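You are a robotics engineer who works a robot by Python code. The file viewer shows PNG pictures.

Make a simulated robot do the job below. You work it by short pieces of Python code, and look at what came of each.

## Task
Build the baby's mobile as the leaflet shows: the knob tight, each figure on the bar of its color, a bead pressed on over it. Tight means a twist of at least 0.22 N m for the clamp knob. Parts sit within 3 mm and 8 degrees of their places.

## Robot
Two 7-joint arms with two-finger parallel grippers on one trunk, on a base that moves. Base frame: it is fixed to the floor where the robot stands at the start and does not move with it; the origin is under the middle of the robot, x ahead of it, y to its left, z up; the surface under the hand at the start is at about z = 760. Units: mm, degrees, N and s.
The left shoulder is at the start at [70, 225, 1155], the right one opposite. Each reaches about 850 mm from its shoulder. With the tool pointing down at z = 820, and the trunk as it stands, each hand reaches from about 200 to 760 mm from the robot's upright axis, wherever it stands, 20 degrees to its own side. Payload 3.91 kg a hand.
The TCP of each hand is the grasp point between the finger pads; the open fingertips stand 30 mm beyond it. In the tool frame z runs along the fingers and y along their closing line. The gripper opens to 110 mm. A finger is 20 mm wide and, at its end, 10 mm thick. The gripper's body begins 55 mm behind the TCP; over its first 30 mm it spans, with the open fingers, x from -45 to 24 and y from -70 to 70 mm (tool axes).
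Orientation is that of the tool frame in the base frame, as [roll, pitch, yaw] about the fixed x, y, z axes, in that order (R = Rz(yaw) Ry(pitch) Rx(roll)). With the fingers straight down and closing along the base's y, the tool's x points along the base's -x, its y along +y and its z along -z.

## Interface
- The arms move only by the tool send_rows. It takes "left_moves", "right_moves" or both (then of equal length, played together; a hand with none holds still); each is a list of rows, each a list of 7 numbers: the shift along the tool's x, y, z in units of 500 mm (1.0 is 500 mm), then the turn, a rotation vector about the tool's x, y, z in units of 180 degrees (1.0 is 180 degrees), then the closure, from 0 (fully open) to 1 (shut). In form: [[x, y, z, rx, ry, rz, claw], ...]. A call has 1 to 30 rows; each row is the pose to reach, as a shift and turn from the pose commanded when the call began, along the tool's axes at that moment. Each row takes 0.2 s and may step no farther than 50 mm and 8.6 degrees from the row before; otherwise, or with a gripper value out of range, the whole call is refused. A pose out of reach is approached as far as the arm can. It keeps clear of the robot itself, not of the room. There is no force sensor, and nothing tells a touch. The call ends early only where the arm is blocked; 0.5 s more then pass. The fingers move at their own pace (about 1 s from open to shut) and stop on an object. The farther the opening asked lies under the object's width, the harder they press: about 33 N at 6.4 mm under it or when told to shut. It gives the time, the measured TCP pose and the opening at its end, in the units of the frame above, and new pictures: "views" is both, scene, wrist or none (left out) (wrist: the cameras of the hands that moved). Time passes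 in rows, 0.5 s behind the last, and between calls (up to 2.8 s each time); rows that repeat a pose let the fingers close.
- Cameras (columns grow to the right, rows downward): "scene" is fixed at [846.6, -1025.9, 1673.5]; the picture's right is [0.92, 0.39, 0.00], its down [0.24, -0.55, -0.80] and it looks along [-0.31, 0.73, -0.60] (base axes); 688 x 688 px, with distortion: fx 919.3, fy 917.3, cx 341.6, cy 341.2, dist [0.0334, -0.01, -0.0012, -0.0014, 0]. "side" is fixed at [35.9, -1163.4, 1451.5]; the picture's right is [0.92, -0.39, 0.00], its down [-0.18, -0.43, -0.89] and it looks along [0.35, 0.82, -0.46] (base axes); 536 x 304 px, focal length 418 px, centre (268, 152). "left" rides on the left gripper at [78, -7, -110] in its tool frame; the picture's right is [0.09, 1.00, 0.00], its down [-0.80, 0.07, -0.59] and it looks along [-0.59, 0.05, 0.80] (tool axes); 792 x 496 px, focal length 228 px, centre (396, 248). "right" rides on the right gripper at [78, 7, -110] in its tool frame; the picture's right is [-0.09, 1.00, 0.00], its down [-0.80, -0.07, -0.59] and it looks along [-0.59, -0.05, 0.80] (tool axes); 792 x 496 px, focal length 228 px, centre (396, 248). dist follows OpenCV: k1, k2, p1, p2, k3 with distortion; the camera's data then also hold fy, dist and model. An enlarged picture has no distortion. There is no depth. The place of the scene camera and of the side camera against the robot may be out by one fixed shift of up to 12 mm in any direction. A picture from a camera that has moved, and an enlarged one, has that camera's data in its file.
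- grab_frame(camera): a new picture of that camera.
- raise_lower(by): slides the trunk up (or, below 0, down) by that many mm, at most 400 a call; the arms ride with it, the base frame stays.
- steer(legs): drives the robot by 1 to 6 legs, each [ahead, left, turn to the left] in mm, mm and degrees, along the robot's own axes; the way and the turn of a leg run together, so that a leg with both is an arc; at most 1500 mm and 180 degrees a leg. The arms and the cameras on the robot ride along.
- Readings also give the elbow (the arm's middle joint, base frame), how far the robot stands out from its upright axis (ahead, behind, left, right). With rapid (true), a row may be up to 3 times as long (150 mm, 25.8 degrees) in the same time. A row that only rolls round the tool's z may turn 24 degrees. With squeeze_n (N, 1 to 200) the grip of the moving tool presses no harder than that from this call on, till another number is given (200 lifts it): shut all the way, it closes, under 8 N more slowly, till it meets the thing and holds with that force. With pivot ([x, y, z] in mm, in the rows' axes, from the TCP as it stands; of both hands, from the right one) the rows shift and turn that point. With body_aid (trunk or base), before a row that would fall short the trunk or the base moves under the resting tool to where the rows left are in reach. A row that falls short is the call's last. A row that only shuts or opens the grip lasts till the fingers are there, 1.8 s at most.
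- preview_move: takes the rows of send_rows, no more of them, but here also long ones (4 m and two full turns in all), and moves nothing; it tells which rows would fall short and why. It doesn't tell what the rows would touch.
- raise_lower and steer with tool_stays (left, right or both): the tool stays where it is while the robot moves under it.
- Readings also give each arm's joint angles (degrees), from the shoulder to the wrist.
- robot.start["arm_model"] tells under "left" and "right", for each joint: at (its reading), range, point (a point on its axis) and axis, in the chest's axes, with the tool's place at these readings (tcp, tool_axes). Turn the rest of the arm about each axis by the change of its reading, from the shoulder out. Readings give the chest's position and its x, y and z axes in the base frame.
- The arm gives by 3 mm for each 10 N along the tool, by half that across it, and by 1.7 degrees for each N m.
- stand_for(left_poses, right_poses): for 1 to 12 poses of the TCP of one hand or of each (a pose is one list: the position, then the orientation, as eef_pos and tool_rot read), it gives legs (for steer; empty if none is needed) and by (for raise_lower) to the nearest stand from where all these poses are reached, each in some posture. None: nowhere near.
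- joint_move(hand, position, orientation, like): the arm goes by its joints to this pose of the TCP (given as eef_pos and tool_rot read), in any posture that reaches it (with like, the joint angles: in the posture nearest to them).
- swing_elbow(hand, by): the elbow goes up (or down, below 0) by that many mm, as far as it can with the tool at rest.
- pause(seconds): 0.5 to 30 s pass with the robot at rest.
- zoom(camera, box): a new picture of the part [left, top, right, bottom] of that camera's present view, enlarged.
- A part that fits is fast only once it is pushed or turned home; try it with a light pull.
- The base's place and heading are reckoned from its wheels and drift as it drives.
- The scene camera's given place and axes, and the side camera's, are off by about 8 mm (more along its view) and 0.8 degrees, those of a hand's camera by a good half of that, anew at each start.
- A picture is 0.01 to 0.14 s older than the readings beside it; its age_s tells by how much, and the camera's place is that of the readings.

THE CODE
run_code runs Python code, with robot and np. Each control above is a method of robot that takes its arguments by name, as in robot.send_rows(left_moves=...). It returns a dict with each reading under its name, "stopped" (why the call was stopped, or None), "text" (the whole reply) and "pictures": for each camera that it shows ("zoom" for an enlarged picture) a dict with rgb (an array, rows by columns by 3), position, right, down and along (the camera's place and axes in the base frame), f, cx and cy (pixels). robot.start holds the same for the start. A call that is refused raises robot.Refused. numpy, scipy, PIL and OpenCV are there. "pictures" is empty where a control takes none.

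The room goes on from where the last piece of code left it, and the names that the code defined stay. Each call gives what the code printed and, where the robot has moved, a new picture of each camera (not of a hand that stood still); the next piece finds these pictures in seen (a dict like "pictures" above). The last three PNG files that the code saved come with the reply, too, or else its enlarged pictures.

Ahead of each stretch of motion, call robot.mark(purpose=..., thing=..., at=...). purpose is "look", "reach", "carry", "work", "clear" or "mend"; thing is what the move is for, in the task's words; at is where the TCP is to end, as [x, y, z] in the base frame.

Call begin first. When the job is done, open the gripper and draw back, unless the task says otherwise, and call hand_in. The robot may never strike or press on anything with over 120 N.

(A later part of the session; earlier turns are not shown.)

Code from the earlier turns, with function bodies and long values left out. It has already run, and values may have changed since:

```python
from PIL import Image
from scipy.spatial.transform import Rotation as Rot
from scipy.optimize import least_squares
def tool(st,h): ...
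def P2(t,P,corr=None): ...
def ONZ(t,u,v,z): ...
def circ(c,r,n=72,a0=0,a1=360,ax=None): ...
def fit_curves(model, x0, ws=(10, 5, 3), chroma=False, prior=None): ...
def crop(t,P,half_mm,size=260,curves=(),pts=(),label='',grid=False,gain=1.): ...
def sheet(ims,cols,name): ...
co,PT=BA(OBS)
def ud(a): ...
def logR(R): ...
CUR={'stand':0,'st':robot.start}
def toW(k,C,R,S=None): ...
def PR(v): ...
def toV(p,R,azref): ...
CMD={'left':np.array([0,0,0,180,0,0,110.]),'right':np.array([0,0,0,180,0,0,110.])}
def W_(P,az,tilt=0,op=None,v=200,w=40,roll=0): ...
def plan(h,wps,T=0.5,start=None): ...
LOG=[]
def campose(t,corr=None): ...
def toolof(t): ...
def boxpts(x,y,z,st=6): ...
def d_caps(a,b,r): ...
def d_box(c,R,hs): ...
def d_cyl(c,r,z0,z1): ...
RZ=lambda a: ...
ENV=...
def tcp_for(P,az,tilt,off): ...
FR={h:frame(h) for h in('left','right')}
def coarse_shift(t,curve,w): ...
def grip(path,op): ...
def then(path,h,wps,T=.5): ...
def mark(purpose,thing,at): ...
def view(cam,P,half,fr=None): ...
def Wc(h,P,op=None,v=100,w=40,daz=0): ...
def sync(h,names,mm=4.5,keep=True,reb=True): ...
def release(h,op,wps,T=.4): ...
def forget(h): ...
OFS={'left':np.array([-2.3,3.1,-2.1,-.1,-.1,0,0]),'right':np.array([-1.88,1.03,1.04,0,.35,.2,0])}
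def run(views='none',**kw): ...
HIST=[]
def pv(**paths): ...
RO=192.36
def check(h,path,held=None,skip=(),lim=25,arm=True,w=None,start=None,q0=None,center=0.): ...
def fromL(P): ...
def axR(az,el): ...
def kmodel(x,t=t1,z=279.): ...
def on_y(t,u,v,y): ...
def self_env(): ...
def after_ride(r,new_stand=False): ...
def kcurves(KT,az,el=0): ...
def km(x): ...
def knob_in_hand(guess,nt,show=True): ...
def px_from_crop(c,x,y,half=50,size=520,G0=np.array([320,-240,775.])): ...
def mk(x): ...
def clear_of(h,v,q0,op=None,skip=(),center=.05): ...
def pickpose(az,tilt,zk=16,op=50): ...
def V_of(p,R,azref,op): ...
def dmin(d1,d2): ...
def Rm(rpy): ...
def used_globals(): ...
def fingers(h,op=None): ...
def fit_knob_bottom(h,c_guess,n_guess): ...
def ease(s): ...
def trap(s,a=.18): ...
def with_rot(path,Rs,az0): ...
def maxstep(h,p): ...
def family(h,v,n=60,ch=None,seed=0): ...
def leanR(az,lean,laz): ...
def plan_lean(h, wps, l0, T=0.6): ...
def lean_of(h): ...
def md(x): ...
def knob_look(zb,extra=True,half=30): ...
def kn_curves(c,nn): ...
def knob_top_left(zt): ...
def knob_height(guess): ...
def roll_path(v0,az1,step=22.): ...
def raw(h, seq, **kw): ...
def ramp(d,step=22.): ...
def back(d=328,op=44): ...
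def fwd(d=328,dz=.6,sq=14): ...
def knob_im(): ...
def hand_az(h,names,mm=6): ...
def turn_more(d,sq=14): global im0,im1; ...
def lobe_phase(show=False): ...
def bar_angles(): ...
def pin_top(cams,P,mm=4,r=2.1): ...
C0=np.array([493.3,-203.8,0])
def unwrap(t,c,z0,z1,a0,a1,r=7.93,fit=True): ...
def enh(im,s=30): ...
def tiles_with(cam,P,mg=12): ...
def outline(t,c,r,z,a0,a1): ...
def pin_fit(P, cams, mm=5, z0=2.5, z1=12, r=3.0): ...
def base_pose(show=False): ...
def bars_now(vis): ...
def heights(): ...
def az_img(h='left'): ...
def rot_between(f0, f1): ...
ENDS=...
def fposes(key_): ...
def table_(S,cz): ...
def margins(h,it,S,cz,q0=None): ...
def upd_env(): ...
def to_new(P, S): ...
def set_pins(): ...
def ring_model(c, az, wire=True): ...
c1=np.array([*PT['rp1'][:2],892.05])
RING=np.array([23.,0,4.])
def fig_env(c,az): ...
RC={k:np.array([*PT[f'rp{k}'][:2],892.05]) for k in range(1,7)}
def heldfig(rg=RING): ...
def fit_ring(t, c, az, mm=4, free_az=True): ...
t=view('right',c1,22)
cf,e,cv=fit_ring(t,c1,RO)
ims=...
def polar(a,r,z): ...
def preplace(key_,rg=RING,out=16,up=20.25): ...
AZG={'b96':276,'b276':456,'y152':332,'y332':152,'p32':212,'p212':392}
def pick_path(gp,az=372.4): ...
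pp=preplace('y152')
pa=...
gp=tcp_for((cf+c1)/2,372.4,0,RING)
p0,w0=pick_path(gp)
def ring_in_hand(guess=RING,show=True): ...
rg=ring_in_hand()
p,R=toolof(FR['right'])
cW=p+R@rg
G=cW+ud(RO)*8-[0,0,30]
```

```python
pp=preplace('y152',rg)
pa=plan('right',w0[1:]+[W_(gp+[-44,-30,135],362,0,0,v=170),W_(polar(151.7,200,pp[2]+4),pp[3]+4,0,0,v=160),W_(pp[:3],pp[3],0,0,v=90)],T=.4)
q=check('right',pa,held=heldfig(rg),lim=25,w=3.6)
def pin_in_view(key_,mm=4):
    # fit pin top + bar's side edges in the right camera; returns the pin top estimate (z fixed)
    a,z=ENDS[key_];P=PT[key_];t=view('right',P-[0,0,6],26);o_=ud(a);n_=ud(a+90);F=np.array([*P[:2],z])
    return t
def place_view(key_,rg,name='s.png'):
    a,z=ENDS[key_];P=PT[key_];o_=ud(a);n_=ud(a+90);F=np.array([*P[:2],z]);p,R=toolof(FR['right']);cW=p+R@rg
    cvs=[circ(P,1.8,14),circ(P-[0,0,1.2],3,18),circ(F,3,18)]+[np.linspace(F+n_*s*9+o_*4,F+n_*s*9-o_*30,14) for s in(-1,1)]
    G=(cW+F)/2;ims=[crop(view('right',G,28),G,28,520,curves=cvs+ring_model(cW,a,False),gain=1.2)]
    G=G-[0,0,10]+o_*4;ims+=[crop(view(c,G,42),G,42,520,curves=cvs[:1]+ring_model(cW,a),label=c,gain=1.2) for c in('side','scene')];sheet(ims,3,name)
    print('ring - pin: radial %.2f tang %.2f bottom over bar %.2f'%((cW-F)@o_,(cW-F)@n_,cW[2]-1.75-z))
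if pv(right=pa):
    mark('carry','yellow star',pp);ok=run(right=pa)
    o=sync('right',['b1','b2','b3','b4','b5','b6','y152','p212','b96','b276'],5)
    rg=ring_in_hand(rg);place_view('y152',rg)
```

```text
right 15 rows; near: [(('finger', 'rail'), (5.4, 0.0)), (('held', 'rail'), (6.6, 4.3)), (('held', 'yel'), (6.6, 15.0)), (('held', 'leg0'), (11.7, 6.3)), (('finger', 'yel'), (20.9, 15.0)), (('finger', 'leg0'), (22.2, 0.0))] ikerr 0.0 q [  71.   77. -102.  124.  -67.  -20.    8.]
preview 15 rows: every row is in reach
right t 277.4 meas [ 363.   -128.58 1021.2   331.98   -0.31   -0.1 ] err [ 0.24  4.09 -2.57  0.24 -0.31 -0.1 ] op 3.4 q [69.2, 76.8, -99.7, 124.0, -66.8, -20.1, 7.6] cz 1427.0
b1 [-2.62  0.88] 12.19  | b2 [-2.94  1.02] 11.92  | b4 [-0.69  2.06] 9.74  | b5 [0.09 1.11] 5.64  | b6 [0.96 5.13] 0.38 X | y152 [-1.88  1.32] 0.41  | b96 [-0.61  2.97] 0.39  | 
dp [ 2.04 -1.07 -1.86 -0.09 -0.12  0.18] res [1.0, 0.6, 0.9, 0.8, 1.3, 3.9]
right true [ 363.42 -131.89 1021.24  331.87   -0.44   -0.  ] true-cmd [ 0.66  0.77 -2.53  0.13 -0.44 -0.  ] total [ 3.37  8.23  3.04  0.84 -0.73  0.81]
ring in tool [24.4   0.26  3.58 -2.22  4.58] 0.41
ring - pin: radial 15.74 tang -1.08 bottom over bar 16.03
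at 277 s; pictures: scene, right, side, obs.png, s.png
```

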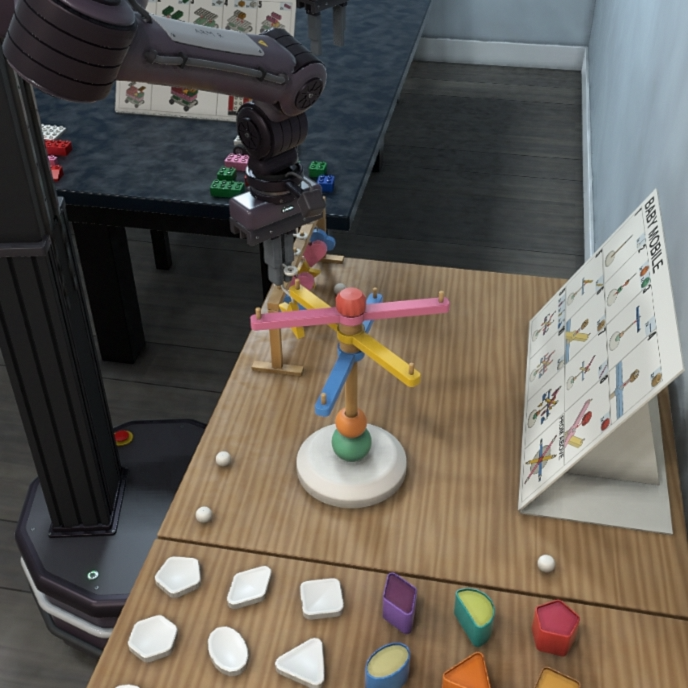

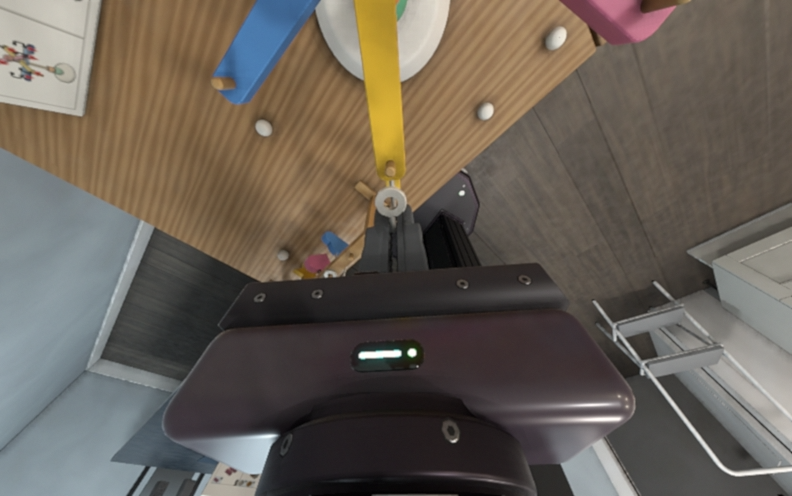

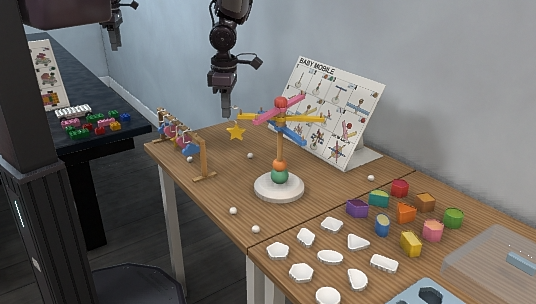

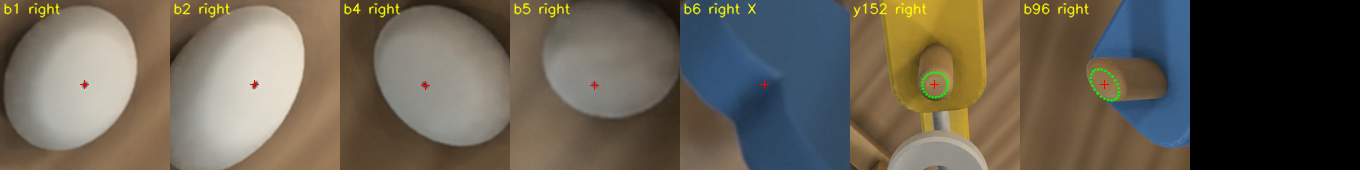

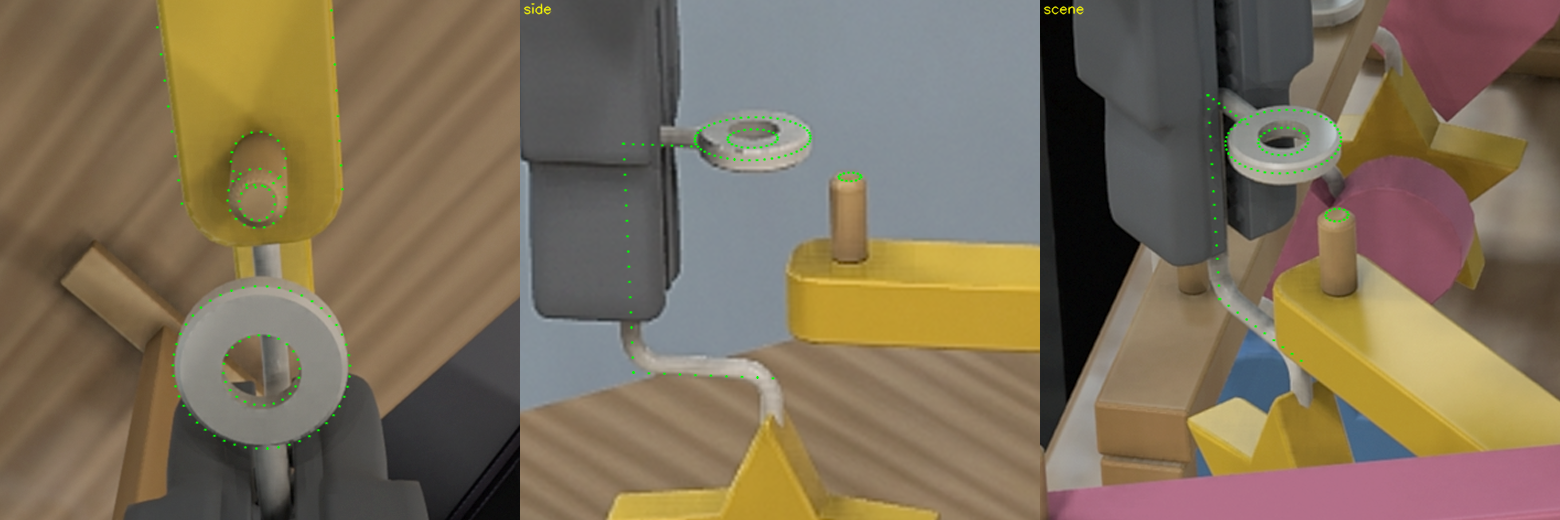

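```python
def insert_path(key_,rg,dz=0.,gap=.6,dr=0.,dt=0.):
    # dz,dr,dt: how much higher / further out / further ccw the ring really is than the hand camera says
    a,z=ENDS[key_];az=a+180;az=az+360*round((CMD['right'][3]-az)/360);F=np.array([*PT[key_][:2],z])-ud(a)*dr-ud(a+90)*dt
    A_=tcp_for(F+[0,0,1.75+18.-dz],az,0,rg);B_=tcp_for(F+[0,0,1.75+gap-dz],az,0,rg)
    return plan('right',[W_(A_,az,0,None,v=45),dict(wait=.25),W_(B_,az,0,None,v=40)],T=.25)
pa=insert_path('y152',rg,dz=1.);mark('carry','yellow star',pa[-1]);ok=run(right=pa)
o=sync('right',['b1','b2','b4','b5','b96'],3);rg2=ring_in_hand(rg);place_view('y152',rg2)
```

```text
right t 279.1 meas [ 377.4  -137.08 1004.1   331.98   -0.01   -0.6 ] err [ 0.63  3.16 -0.52  0.24 -0.01 -0.6 ] op 3.4 q [67.7, 75.9, -100.1, 119.7, -64.5, -20.0, 4.0] cz 1427.0
b1 [-1.53  1.84] 0.04 X | b2 [-1.06 -1.15] 0.07 X | b4 [-1.86  0.84] 9.83  | b5 [-1.27  0.17] 5.53  | b96 [-2.02  1.03] 0.43  | 
dp [ 2.74 -0.65 -0.68 -0.07 -0.1   0.06] res [0.2, 0.2, 0.1]
right true [ 377.78 -139.37 1003.99  331.95   -0.12   -0.4 ] true-cmd [ 1.01  0.86 -0.64  0.21 -0.12 -0.4 ] total [ 4.38  9.09  2.4   1.05 -0.85  0.41]
ring in tool [24.27  0.21  3.85  0.01  0.1 ] 0.27
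ring - pin: radial -0.34 tang -1.36 bottom over bar -1.36
at 279 s; pictures: scene, right, side, obs.png, s.png
```

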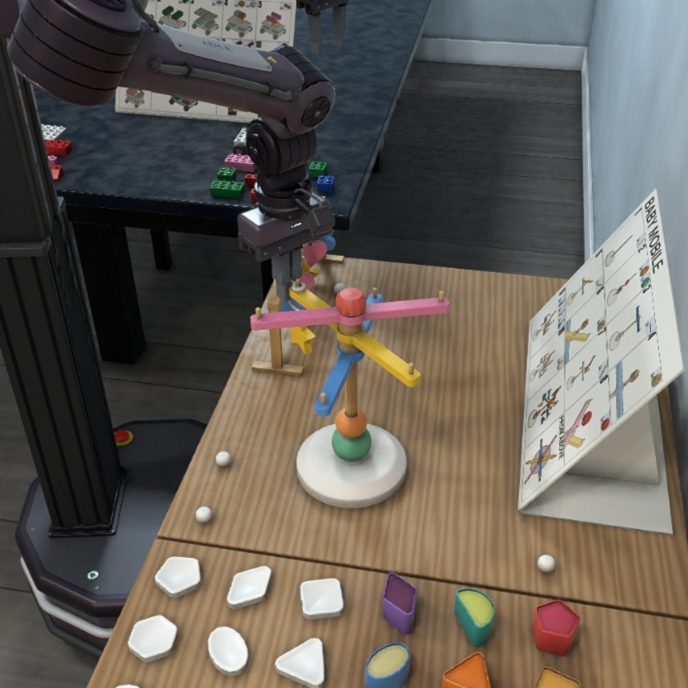

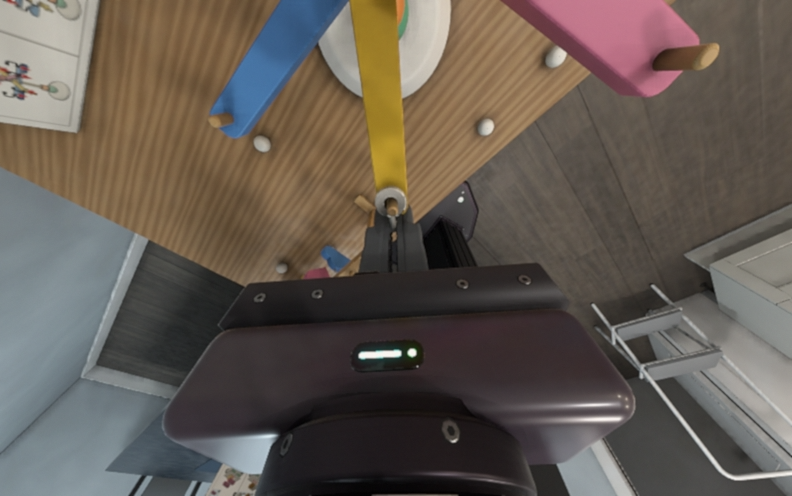

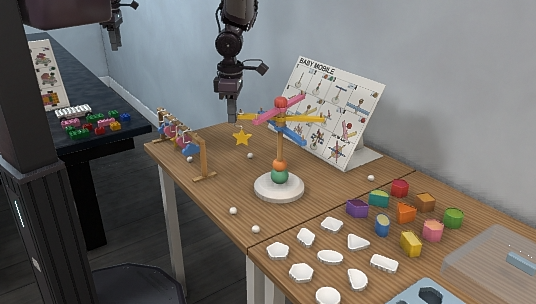

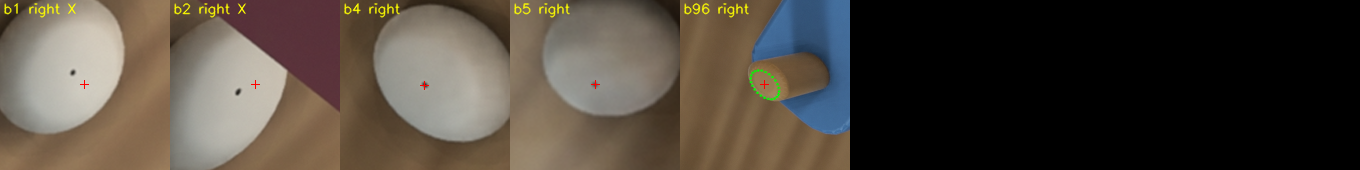

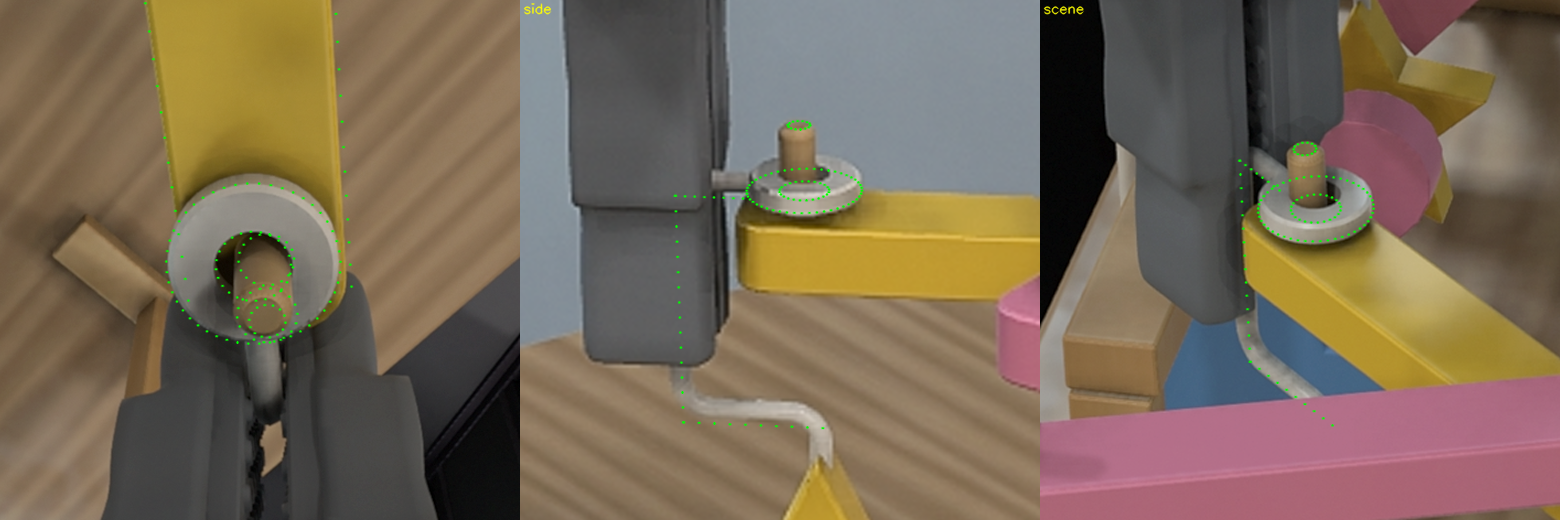

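```python
def leave_path(key_,wps,T=.45):
    a,z=ENDS[key_];c=CMD['right'][:3];return release('right',20,[Wc('right',c+ud(a)*26+[0,0,12],None,v=110)]+wps,T)
def pregrasp(k,up=42): return tcp_for(RC[k],372.4,0,RING)+[0,0,up]
def hung(key_):
    a,z=ENDS[key_];ENV['F'+key_]=fig_env([*PT[key_][:2],z+1.75],a)
def look_hung(keys,name='h.png',half=22):
    ims=[]
    for key_ in keys:
        a,z=ENDS[key_];c=np.array([*PT[key_][:2],z+1.75])
        ims+=[crop(view(cam,c+ud(a)*6-[0,0,10],half+14),c+ud(a)*6-[0,0,10],half+14,400,curves=ring_model(c,a),label=key_,gain=1.2) for cam in('side','scene')]
    sheet(ims,4,name)
def at_rack(k,names=('b1','b2','b5','b6','b4')):
    o=sync('right',list(names),5.5);t=view('right',RC[k],22);cf,e,cv=fit_ring(t,RC[k],RO);print('ring seen',(cf-RC[k]).round(2),round(e,2))
    G=RC[k]+ud(RO)*8
    sheet([crop(view('right',G,34),G,34,500,curves=[L[::2] for L in cv]+ring_model(cf,RO)[2:3]+fingers('right')),crop(view('side',G+[0,0,5],45),G+[0,0,5],45,500,curves=ring_model(RC[k],RO)+fingers('right'))],2,'s.png');return cf
hung('y152');pg=pregrasp(2)
pa=leave_path('y152',[W_([295,-40,990],358,0,None,v=190),W_(pg+[0,0,12],372.4,0,None,v=170),W_(pg,372.4,0,None,v=80)])
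check('right',pa,lim=20,w=20)
if pv(right=pa):
    mark('clear','yellow star',pa[3]);ok=run(right=pa[:4]) if False else True
    mark('reach','blue cloud',pg);ok=run(right=pa);cf=at_rack(2);look_hung(['y152'])
```

```text
right 11 rows; near: [(('finger', 'yel'), (4.5, 1.0)), (('finger', 'Fy152'), (6.3, 1.0)), (('finger', 'rail'), (15.5, 11.0)), (('finger', 'f2'), (15.9, 11.0))] ikerr 0.0 q [  61.   37. -106.  111.  -65.  -33.   -7.]
preview 11 rows: every row is in reach
right t 282.7 meas [261.85  24.26 941.22 372.38   0.8    0.2 ] err [-4.85 -0.66  3.17 -0.02  0.8   0.2 ] op 20.5 q [63.1, 36.8, -108.8, 113.0, -64.3, -34.1, -4.1] cz 1427.4
b1 [-4.29 -1.23] 10.02  | b2 [-4.05 -1.65] 8.05  | b5 [-2.51  1.97] 11.4  | b6 [-2.92  1.1 ] 13.98  | 
dp [ 3.06 -0.28 -1.42 -0.04 -0.11  0.31] res [2.4, 0.8, 0.3, 1.0]
right true [262.82  22.7  942.1  372.33   0.75   0.17] true-cmd [-3.87 -2.22  4.05 -0.07  0.75  0.17] total [ 0.51  6.87  6.45  0.98 -0.1   0.58]
ring seen [-0.07 -0.22  0.  ] 0.34
at 283 s; pictures: scene, right, side, obs.png, s.png, h.png
```

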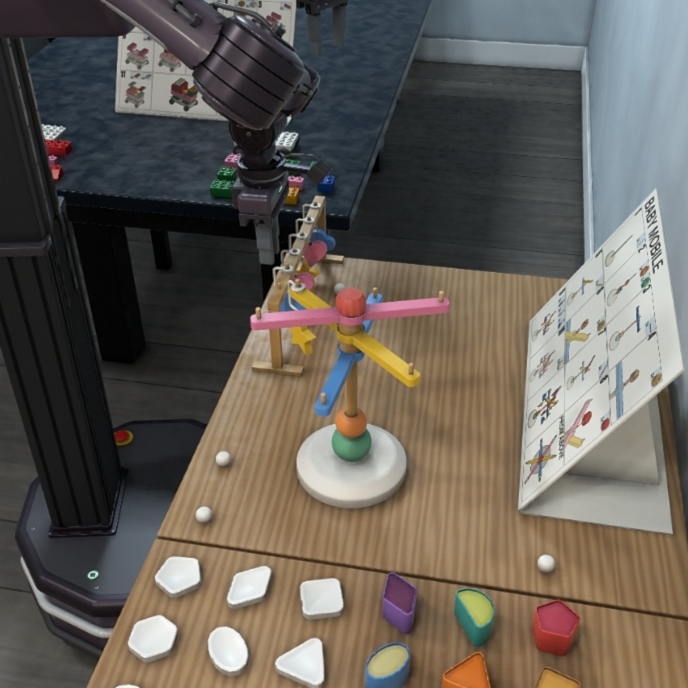

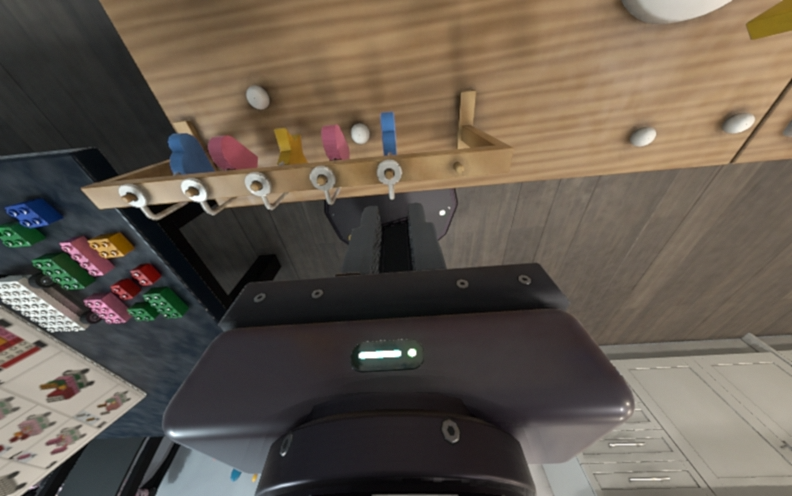

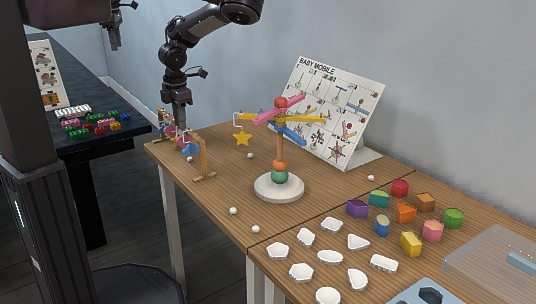

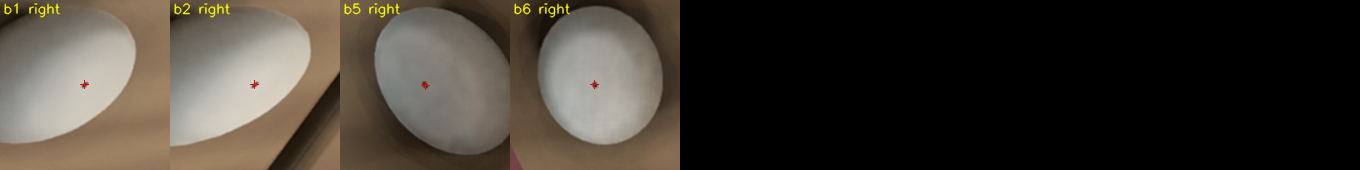

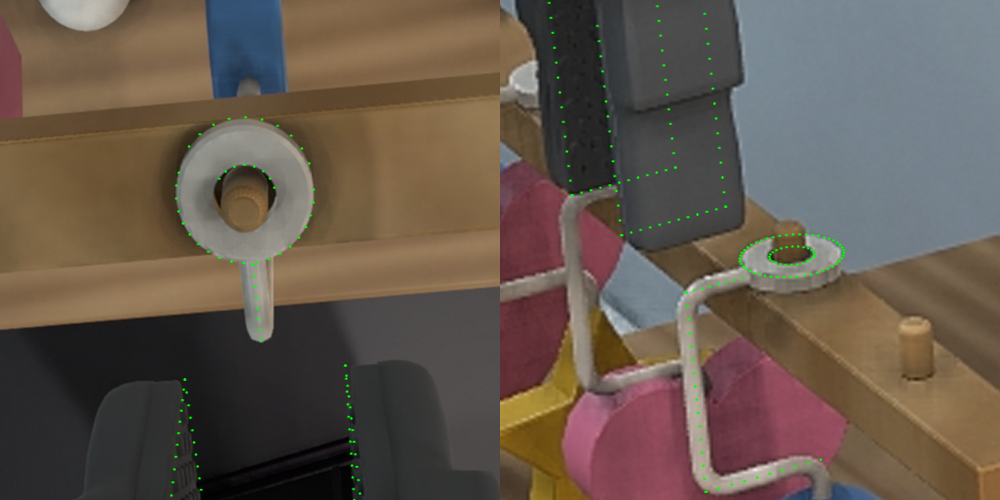

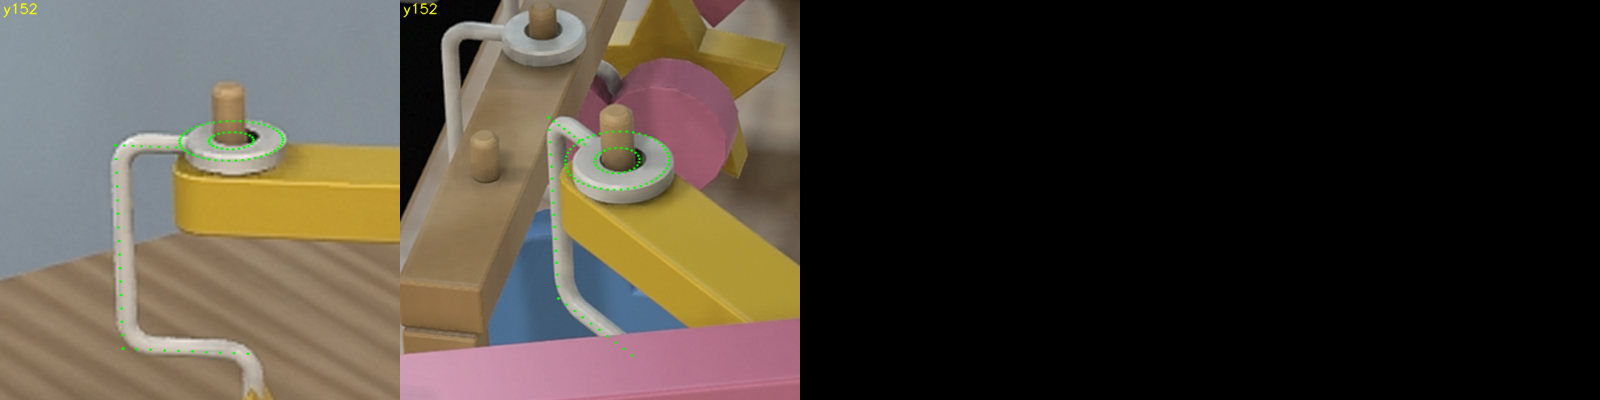

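```python
def take(k,cf,thing,key_,mids,T=.45,go=True,names=None):
    global rg
    gp=tcp_for((cf+RC[k])/2,372.4,0,RING);p0=grip(plan('right',[W_(gp+[0,0,20],372.4,0,None,v=100),W_(gp,372.4,0,None,v=70)],T=.35),0)
    pp=preplace(key_,RING+[.5,0,0],up=21)
    a=ENDS[key_][0]
    lift=plan('right',[W_(gp+[0,0,19],372.4,0,0,v=60)],T=.08,start=p0[-1])
    rest=plan('right',[W_(gp+[0,0,19]+ud(RO)*52,372.4,0,0,v=110)]+mids(gp,pp)+[W_(polar(a,195,pp[2]+2),pp[3],0,0,v=170),W_(pp[:3],pp[3],0,0,v=100)],T=T,start=lift[-1]);p1=np.vstack([lift,rest])
    check('right',p1,start=p0[-1],held=heldfig(),skip=(f'f{k}',),lim=30,w=3.6);full=np.vstack([p0,p1]);okp=pv(right=full);print(maxstep('right',full),len(full))
    if not(okp and go): return False
    mark('reach',thing,gp)
    if not run(right=p0) or not 2.3<CUR['st']['right_opening']<4.6: return False
    del ENV[f'f{k}'];mark('carry',thing,pp)
    if not run(right=p1): return False
    if CUR['st']['right_opening']<2: print('LOST');return False
    sync('right',names or ['b1','b2','b3','b4','b5','b6']+[e_ for e_ in ENDS if 'F'+e_ not in ENV],6);rg=ring_in_hand(RING);place_view(key_,rg);return True
mids=lambda gp,pp:[W_(gp+[-42,-45,130],376,0,0,v=190),W_(polar(170,245,1020),388,0,0,v=210),W_(polar(205,225,1012),410,0,0,v=210),W_(polar(245,212,1002),437,0,0,v=210)]
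take(2,cf,'blue cloud','b276',mids,go=False)
```

```text
right 26 rows; near: [(('held', 'rail'), (1.7, 0.0)), (('finger', 'rail'), (5.0, 0.0)), (('held', 'blue'), (7.5, 26.0)), (('finger', 'blue'), (20.1, 26.0)), (('held', 'b6'), (24.4, 0.0)), (('finger', 'f3'), (26.6, 0.0))] ikerr 0.0 q [  67.   86.  -99.   83.  -58.    2. -163.]
preview 32 rows: every row is in reach
(np.float64(41.4), np.float64(7.44)) 32
at 283 s; pictures: scene, side
```

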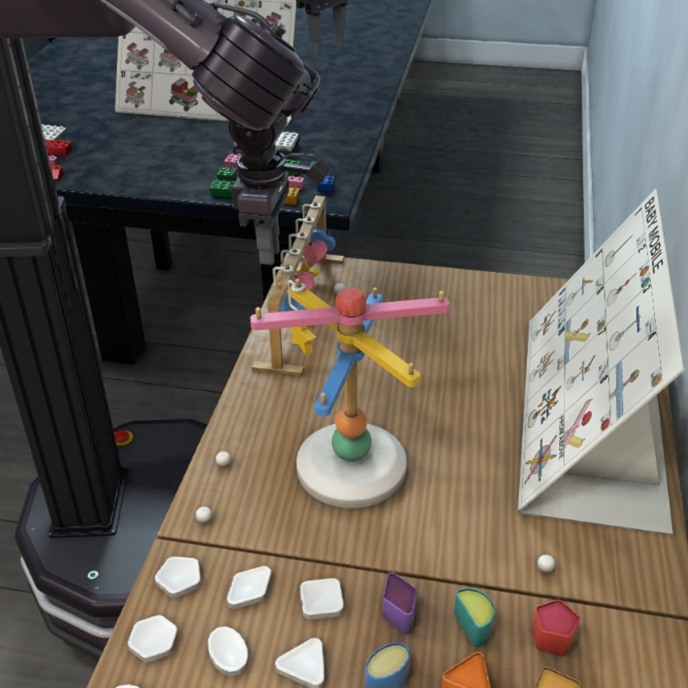

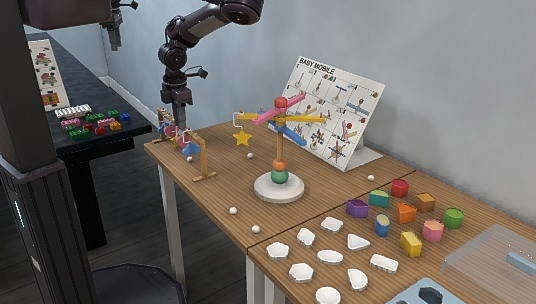

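```python
print(take(2,cf,'blue cloud','b276',mids))
```

```text
right 26 rows; near: [(('held', 'rail'), (1.7, 0.0)), (('finger', 'rail'), (5.0, 0.0)), (('held', 'blue'), (7.5, 26.0)), (('finger', 'blue'), (20.1, 26.0)), (('held', 'b6'), (24.4, 0.0)), (('finger', 'f3'), (26.6, 0.0))] ikerr 0.0 q [  67.   86.  -99.   83.  -58.    2. -163.]
preview 32 rows: every row is in reach
(np.float64(41.4), np.float64(7.44)) 32
right t 284.7 meas [265.64  27.96 894.52 372.48  -0.1    0.  ] err [-1.02  3.14 -1.53  0.08 -0.1   0.  ] op 3.4 q [59.1, 34.4, -110.5, 104.1, -57.0, -33.6, -11.9] cz 1427.4
right t 291.0 meas [ 517.33 -345.93  989.88  456.48    0.9    -0.2 ] err [ 6.05  6.16 -6.82  0.09  0.9  -0.2 ] op 3.3 q [63.5, 85.2, -95.1, 81.8, -57.8, 2.9, -163.0] cz 1425.6
b1 [ 1.46 -3.34] 11.61  | b2 [ 1.54 -3.35] 10.06  | b3 [ 2.91 -5.32] 8.76  | b276 [ 0.36 -2.72] 0.33  | y332 [-3.83  5.6 ] 0.47  | 
dp [ 0.95 -5.09 -5.93 -1.93 -0.39 -0.03] res [0.8, 12.3, 0.5, 36.5, 0.8]
drop b276
dp [ 1.04 -5.21 -5.84 -1.93 -0.4  -0.03] res [2.0, 11.4, 0.4, 0.3]
drop b2
dp [ 0.88 -5.11 -6.01 -1.95 -0.39 -0.03] res [0.0, 0.2, 0.2]
right true [ 518.71 -341.45  993.34  456.41   -1.03    0.14] true-cmd [ 7.43 10.64 -3.36  0.01 -1.03  0.14] total [ 7.94 17.51  3.1   0.99 -1.13  0.72]
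ring in tool [21.65  0.03  4.49  1.76  3.65] 0.53
ring - pin: radial 8.19 tang 8.58 bottom over bar 15.02
True
at 291 s; pictures: scene, right, side, obs.png, s.png
```

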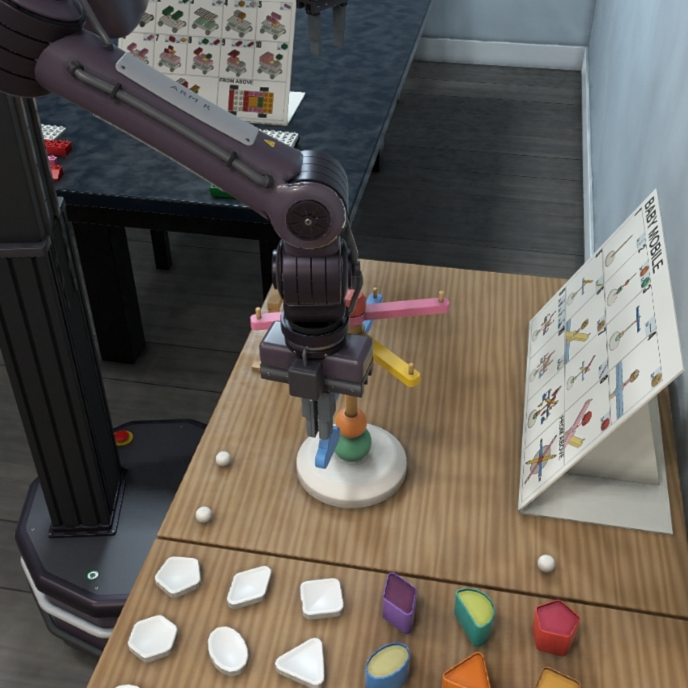

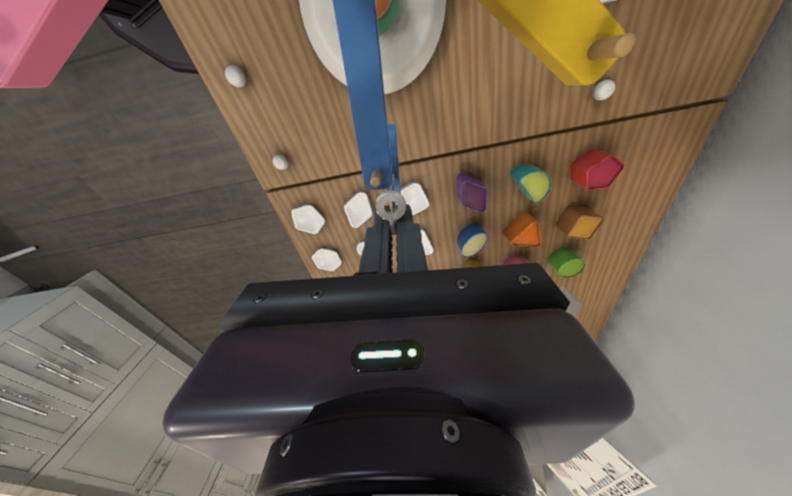

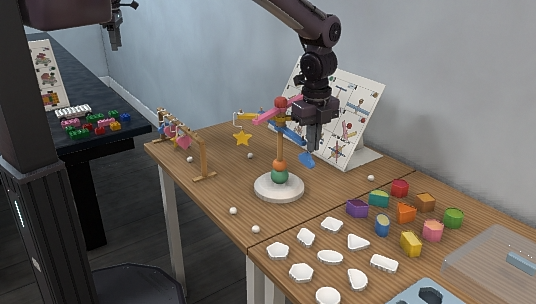

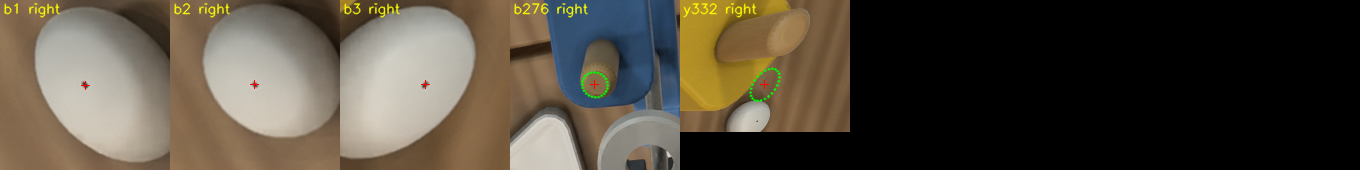

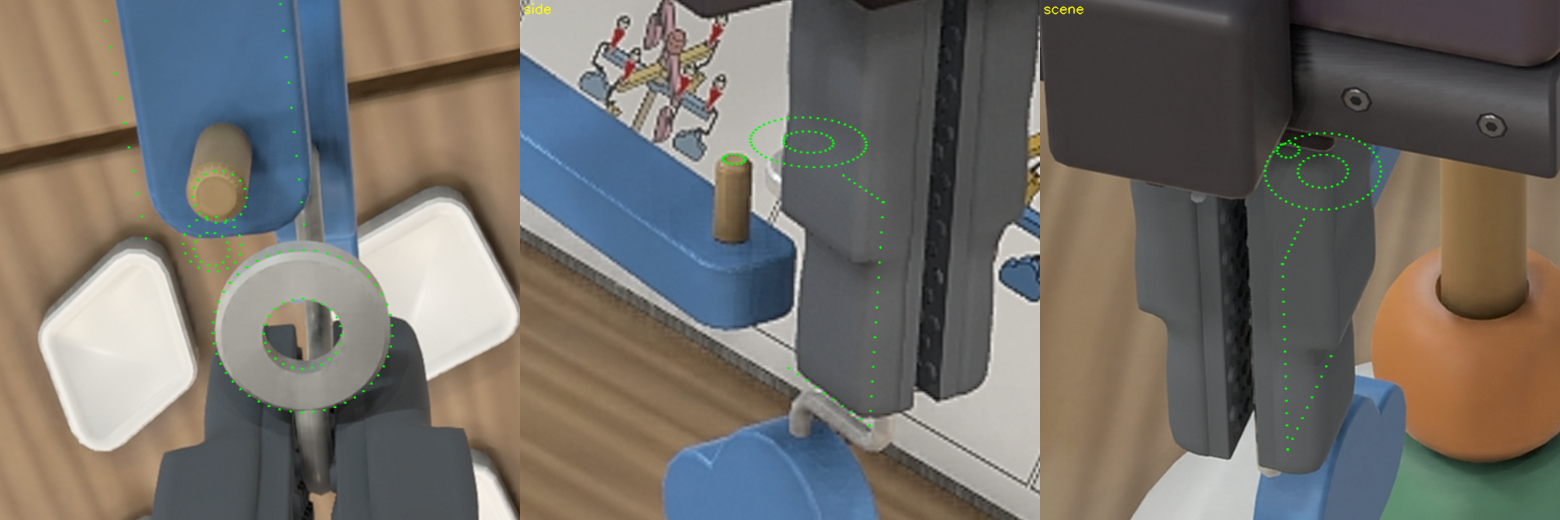

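```python
forget('right');HIST.pop()
o=sync('right',['b1','b2','b3','b276'],6)
def refit_frame(h,t0,apply=True):
    A=[];B=[];RA=[];RB=[]
    for r_,c_,s_ in LOG:
        if r_['clock']>t0 and s_==CUR['stand']:
            v=c_[h][0]-c_[h][1];p,R=toW(s_,*tool(r_,h));A.append(v[:3]);B.append(p);RA.append(PR(v));RB.append(R)
    A,B=np.array(A),np.array(B);c_=A.mean(0)
    def f_(x):
        Q=Rot.from_rotvec(np.radians(x[3:])).as_matrix();return np.r_[(((A-c_)@Q.T+c_+x[:3])-B).ravel()/1.,np.concatenate([np.degrees(logR(Q@a@b.T)) for a,b in zip(RA,RB)])/.25]
    s=least_squares(f_,np.zeros(6));print('frame fix',s.x.round(2),'n',len(A),'pos res',np.abs(s.fun[:A.size]).reshape(-1,3).max(1).round(1))
    if apply:
        Q=Rot.from_rotvec(np.radians(s.x[3:])).as_matrix();fix=lambda v:np.r_[toV(Q@(v[:3]-c_)+c_+s.x[:3],Q@PR(v),v[3]),v[6]]
        for r_,cc_,s_ in LOG:
            if r_['clock']>t0 and s_==CUR['stand']: cc_[h][1][:]=cc_[h][0]-fix(cc_[h][0]-cc_[h][1])
        OFS[h][:]=CMD[h]-fix(CMD[h]-OFS[h]);print('OFS',OFS[h].round(2))
refit_frame('right',270.5)
def ring_in_hand(guess=RING,show=True):
    p,R=toolof(FR['right']);t=view('right',p+R@guess,22)
    def cur(x):
        f_=lambda L:(L+x[:3])@R.T+p
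        return [f_(circ([0,0,-1.75],9.05,40,80,160)),f_(circ([0,0,-1.75],9.05,40,200,280)),f_(circ([0,0,1.75],9.05,24,-60,60)),f_(circ([0,0,-1.75],4,16,-70,70))]
    sh=R.T@coarse_shift(t,np.concatenate(cur(guess)[:3]),20);sh=sh-sh[2]*(np.array([23-78,-7,114.])/114)
    x,e,_=fit_curves(lambda x:[(t,L) for L in cur(x)],guess+sh,ws=(5,3,2),prior=[2,2,.5]);print('ring in tool',x.round(2),round(e,2))
    ring_in_hand.im=crop(t,p+R@x[:3],22,500,curves=[L[::2] for L in cur(x)],gain=1.2);return x[:3]
rg=ring_in_hand(np.array([22,0,5.]));place_view('b276',rg);Image.fromarray(ring_in_hand.im).save('h.png')
```

```text
b1 [ 1.46 -3.34] 11.7  | b2 [ 1.54 -3.35] 10.14  | b3 [ 2.91 -5.32] 8.77  | b276 [ 0.37 -2.72] 0.32  | 
dp [ 0.22  2.23 -0.38 -0.31 -0.31  0.05] res [2.2, 1.8, 0.5, 0.5]
right true [ 518.41 -347.55  990.77  456.4     0.6    -0.12] true-cmd [-0.3  -6.1  -2.57 -0.01  1.62 -0.25] total [ 7.64 11.41  0.53  0.98  0.49  0.46]
frame fix [ 2.34 10.38  3.46  0.64  0.36  1.03] n 6 pos res [1.8 1.5 0.9 0.7 0.4 0.5]
OFS [ 0.61 -1.73  0.93 -0.05 -0.18  0.17  0.  ]
ring in tool [21.2   0.01  5.1 ] 0.35
ring - pin: radial 14.53 tang 7.61 bottom over bar 12.44
at 291 s; pictures: obs.png, s.png, h.png
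```

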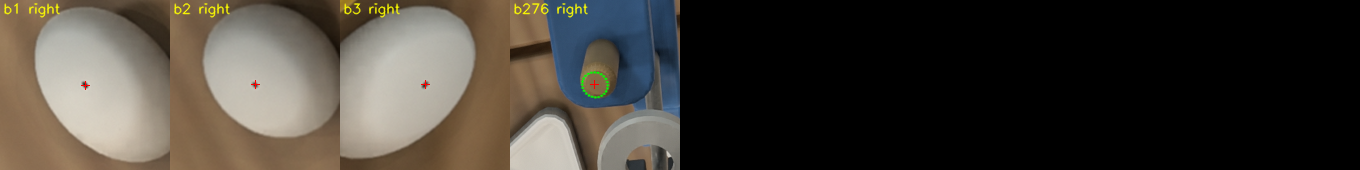

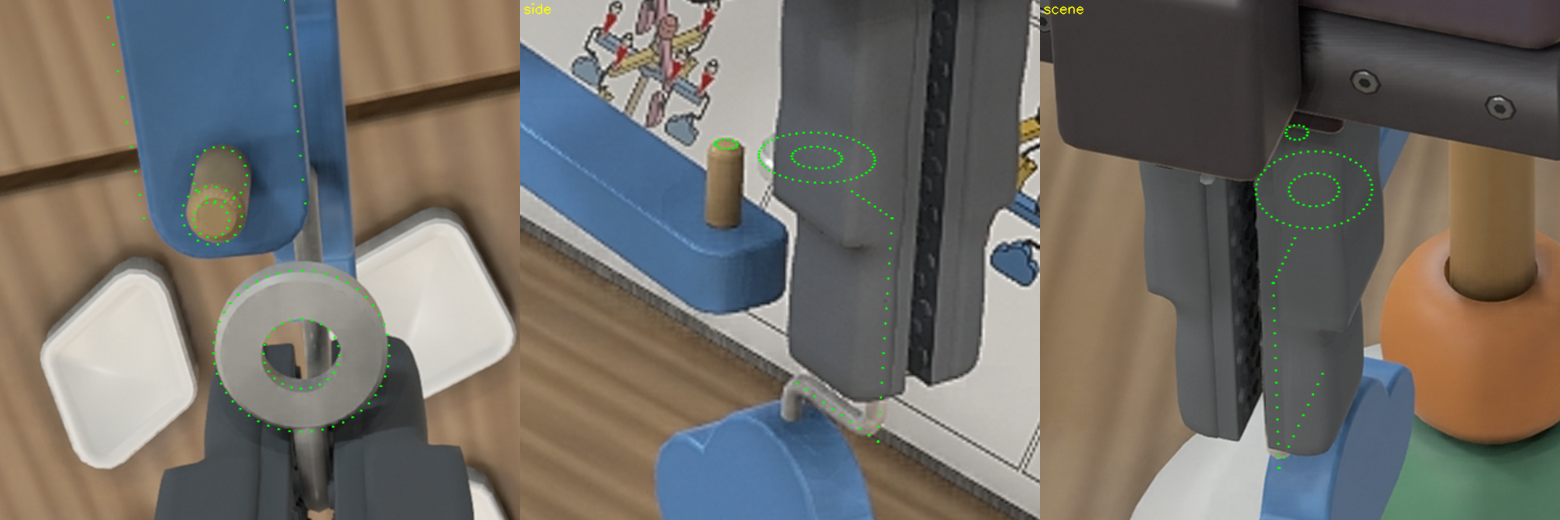

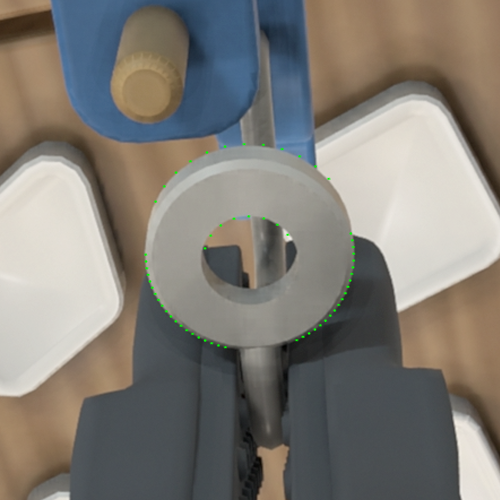

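```python
def insert_path(key_,rg,dz=0.,gap=.8,dr=0.,dt=0.):
    a,z=ENDS[key_];az=a+180;az=az+360*round((CMD['right'][3]-az)/360);F=np.array([*PT[key_][:2],z])-ud(a)*dr-ud(a+90)*dt
    A_=tcp_for(F+[0,0,1.75+18.-dz],az,0,rg);B_=tcp_for(F+[0,0,1.75+gap-dz],az,0,rg);w=[]
    if abs(CMD['right'][2]-A_[2])>2: w=[W_(A_+ud(a)*11,az,0,None,v=45)]
    return plan('right',w+[W_(A_,az,0,None,v=45),dict(wait=.25),W_(B_,az,0,None,v=40)],T=.25)
def insert(key_,thing,names,**kw):
    pa=insert_path(key_,rg,**kw);mark('carry',thing,pa[-1]);ok=run(right=pa)
    sync('right',names,5,reb=False);rg2=ring_in_hand(rg);place_view(key_,rg2);return ok
insert('b276','blue cloud',['b1','b2','b3'],dz=.5,dr=-.3)
```

```text
right t 292.9 meas [ 507.93 -333.62  978.28  456.58    0.4    -0.3 ] err [-1.33  0.58 -0.57  0.19  0.4  -0.3 ] op 3.3 q [62.5, 84.4, -96.8, 83.8, -55.1, 1.2, -160.4] cz 1429.5
b1 [ 0.12 -4.54] 12.25  | b2 [ 0.28 -3.92] 10.45  | b3 [0.37 3.78] 0.2 X | 
dp [-0.94  3.01  1.34 -0.04  0.02 -0.09] res [0.2, 0.2]
ring in tool [21.16  0.01  5.15] 0.34
ring - pin: radial 1.58 tang -1.03 bottom over bar -1.19
at 293 s; pictures: scene, right, side, obs.png, s.png
```

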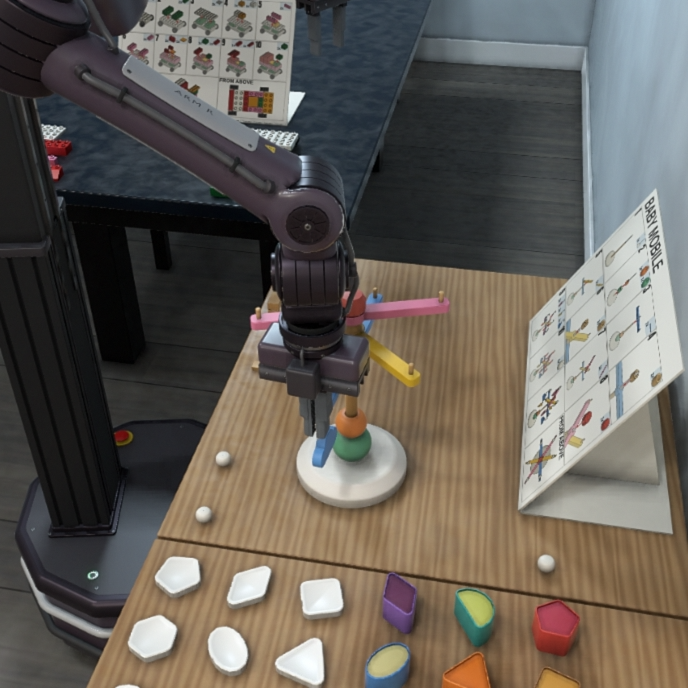

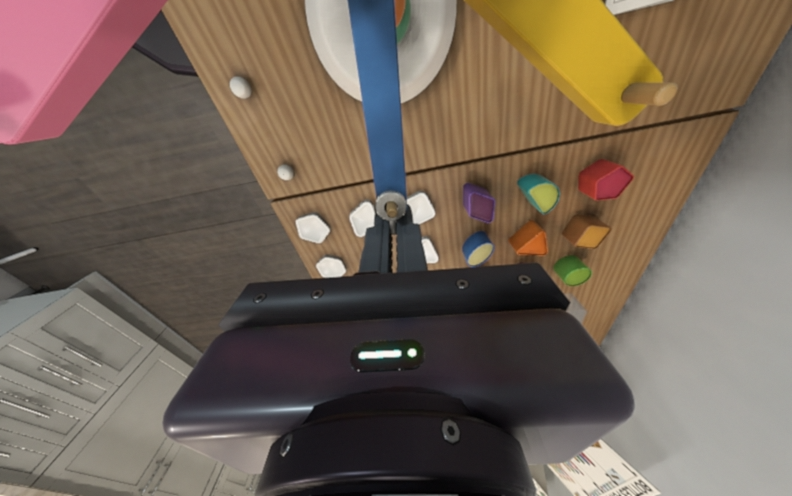

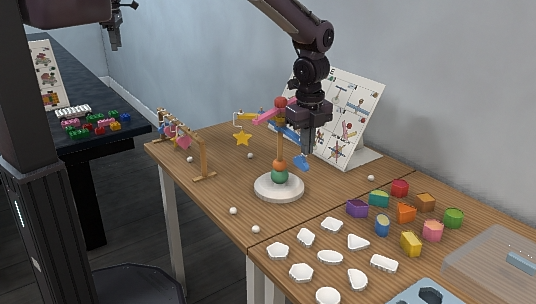

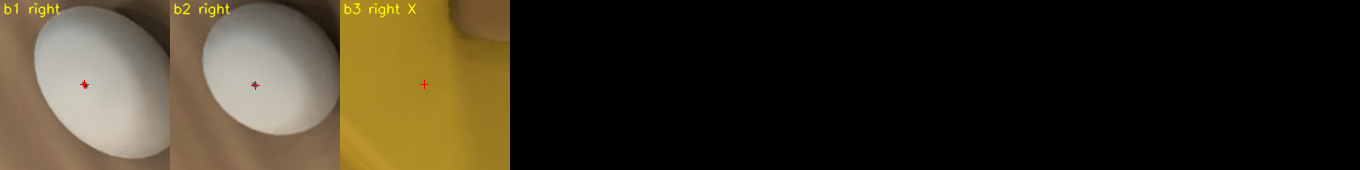

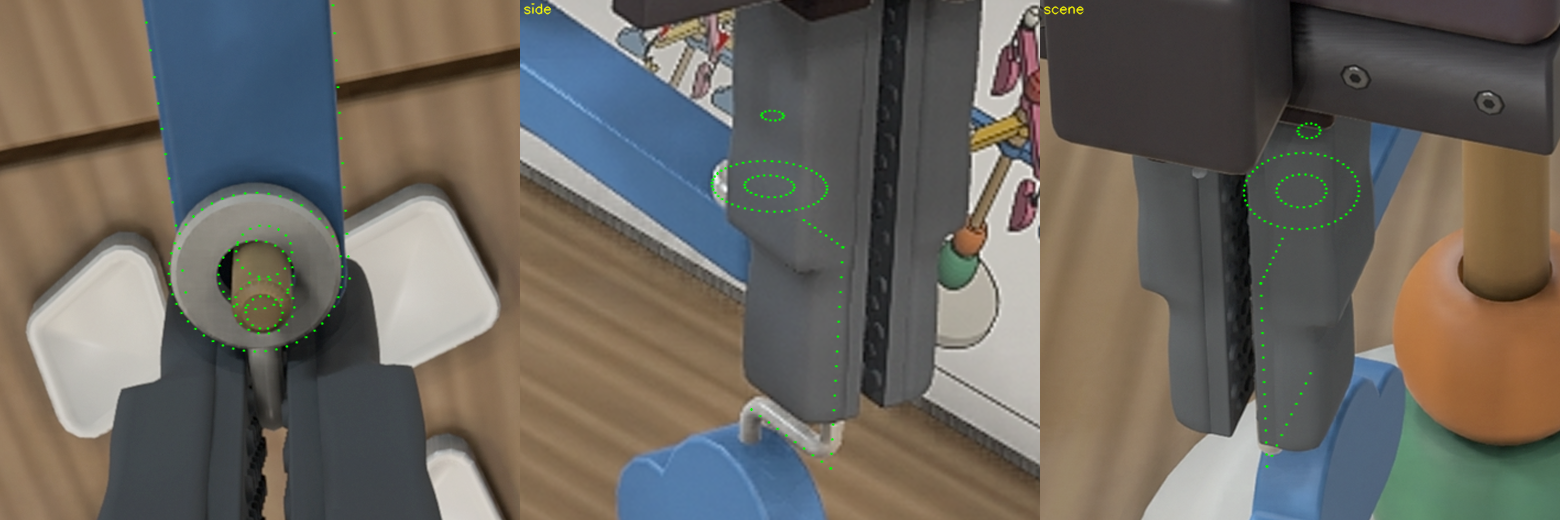

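```python
def let_go(key_,thing):
    a,z=ENDS[key_];c=CMD['right'][:3].copy();pa=release('right',20,[Wc('right',c+ud(a)*32+[0,0,14],None,v=130)],.2)
    mark('clear',thing,pa[-1]);hung(key_);return run(right=pa)
def goto_rack(k,thing,wps):
    pg=pregrasp(k);pa=plan('right',wps+[W_(pg+[0,0,16],372.4,0,None,v=220),W_(pg,372.4,0,None,v=90)],T=.45)
    check('right',pa,lim=30,w=20);print(maxstep('right',pa))
    if not pv(right=pa): return None
    mark('reach',thing,pg);run(right=pa);return at_rack(k)
let_go('b276','blue cloud')
cf=goto_rack(3,'pink heart',[W_(polar(245,190,1005),432,0,None,v=230,w=41),W_(polar(205,200,1010),406,0,None,v=230,w=41),W_(polar(168,225,1000),386,0,None,v=230,w=41)])
look_hung(['b276','y152'])
```

```text
right t 294.5 meas [ 511.82 -365.72  991.48  456.58    0.5    -0.3 ] err [-1.01  0.28 -1.37  0.19  0.5  -0.3 ] op 20.4 q [63.0, 87.0, -95.8, 81.4, -56.8, 3.7, -164.9] cz 1429.6
right 18 rows; near: [(('finger', 'rail'), (15.5, 18.0)), (('finger', 'f3'), (15.9, 18.0)), (('finger', 'Fb276'), (21.0, 1.0)), (('finger', 'f4'), (27.9, 18.0))] ikerr 0.0 q [  58.   28. -101.  104.  -70.  -33.   -3.]
(np.float64(44.7), np.float64(8.03))
preview 18 rows: every row is in reach
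right t 299.0 meas [254.86  74.46 937.72 372.78   0.2   -0.2 ] err [-0.92  1.18 -0.33  0.38  0.2  -0.2 ] op 20.4 q [62.0, 27.1, -105.3, 105.6, -68.8, -31.7, -0.5] cz 1425.0
b1 [-2.7  -0.32] 8.58  | b5 [-1.69  1.51] 11.96  | b6 [-2.04  1.02] 14.46  | 
dp [ 1.76 -0.46 -0.81  0.03 -0.05  0.19] res [0.1, 0.2, 0.4]
right true [256.61  72.41 938.59 372.51   0.12  -0.29] true-cmd [ 0.83 -0.87  0.54  0.11  0.12 -0.29] total [ 1.43 -2.6   1.48  0.06 -0.05 -0.12]
ring seen [0.05 0.64 0.  ] 0.51
at 299 s; pictures: scene, right, side, obs.png, s.png, h.png
```

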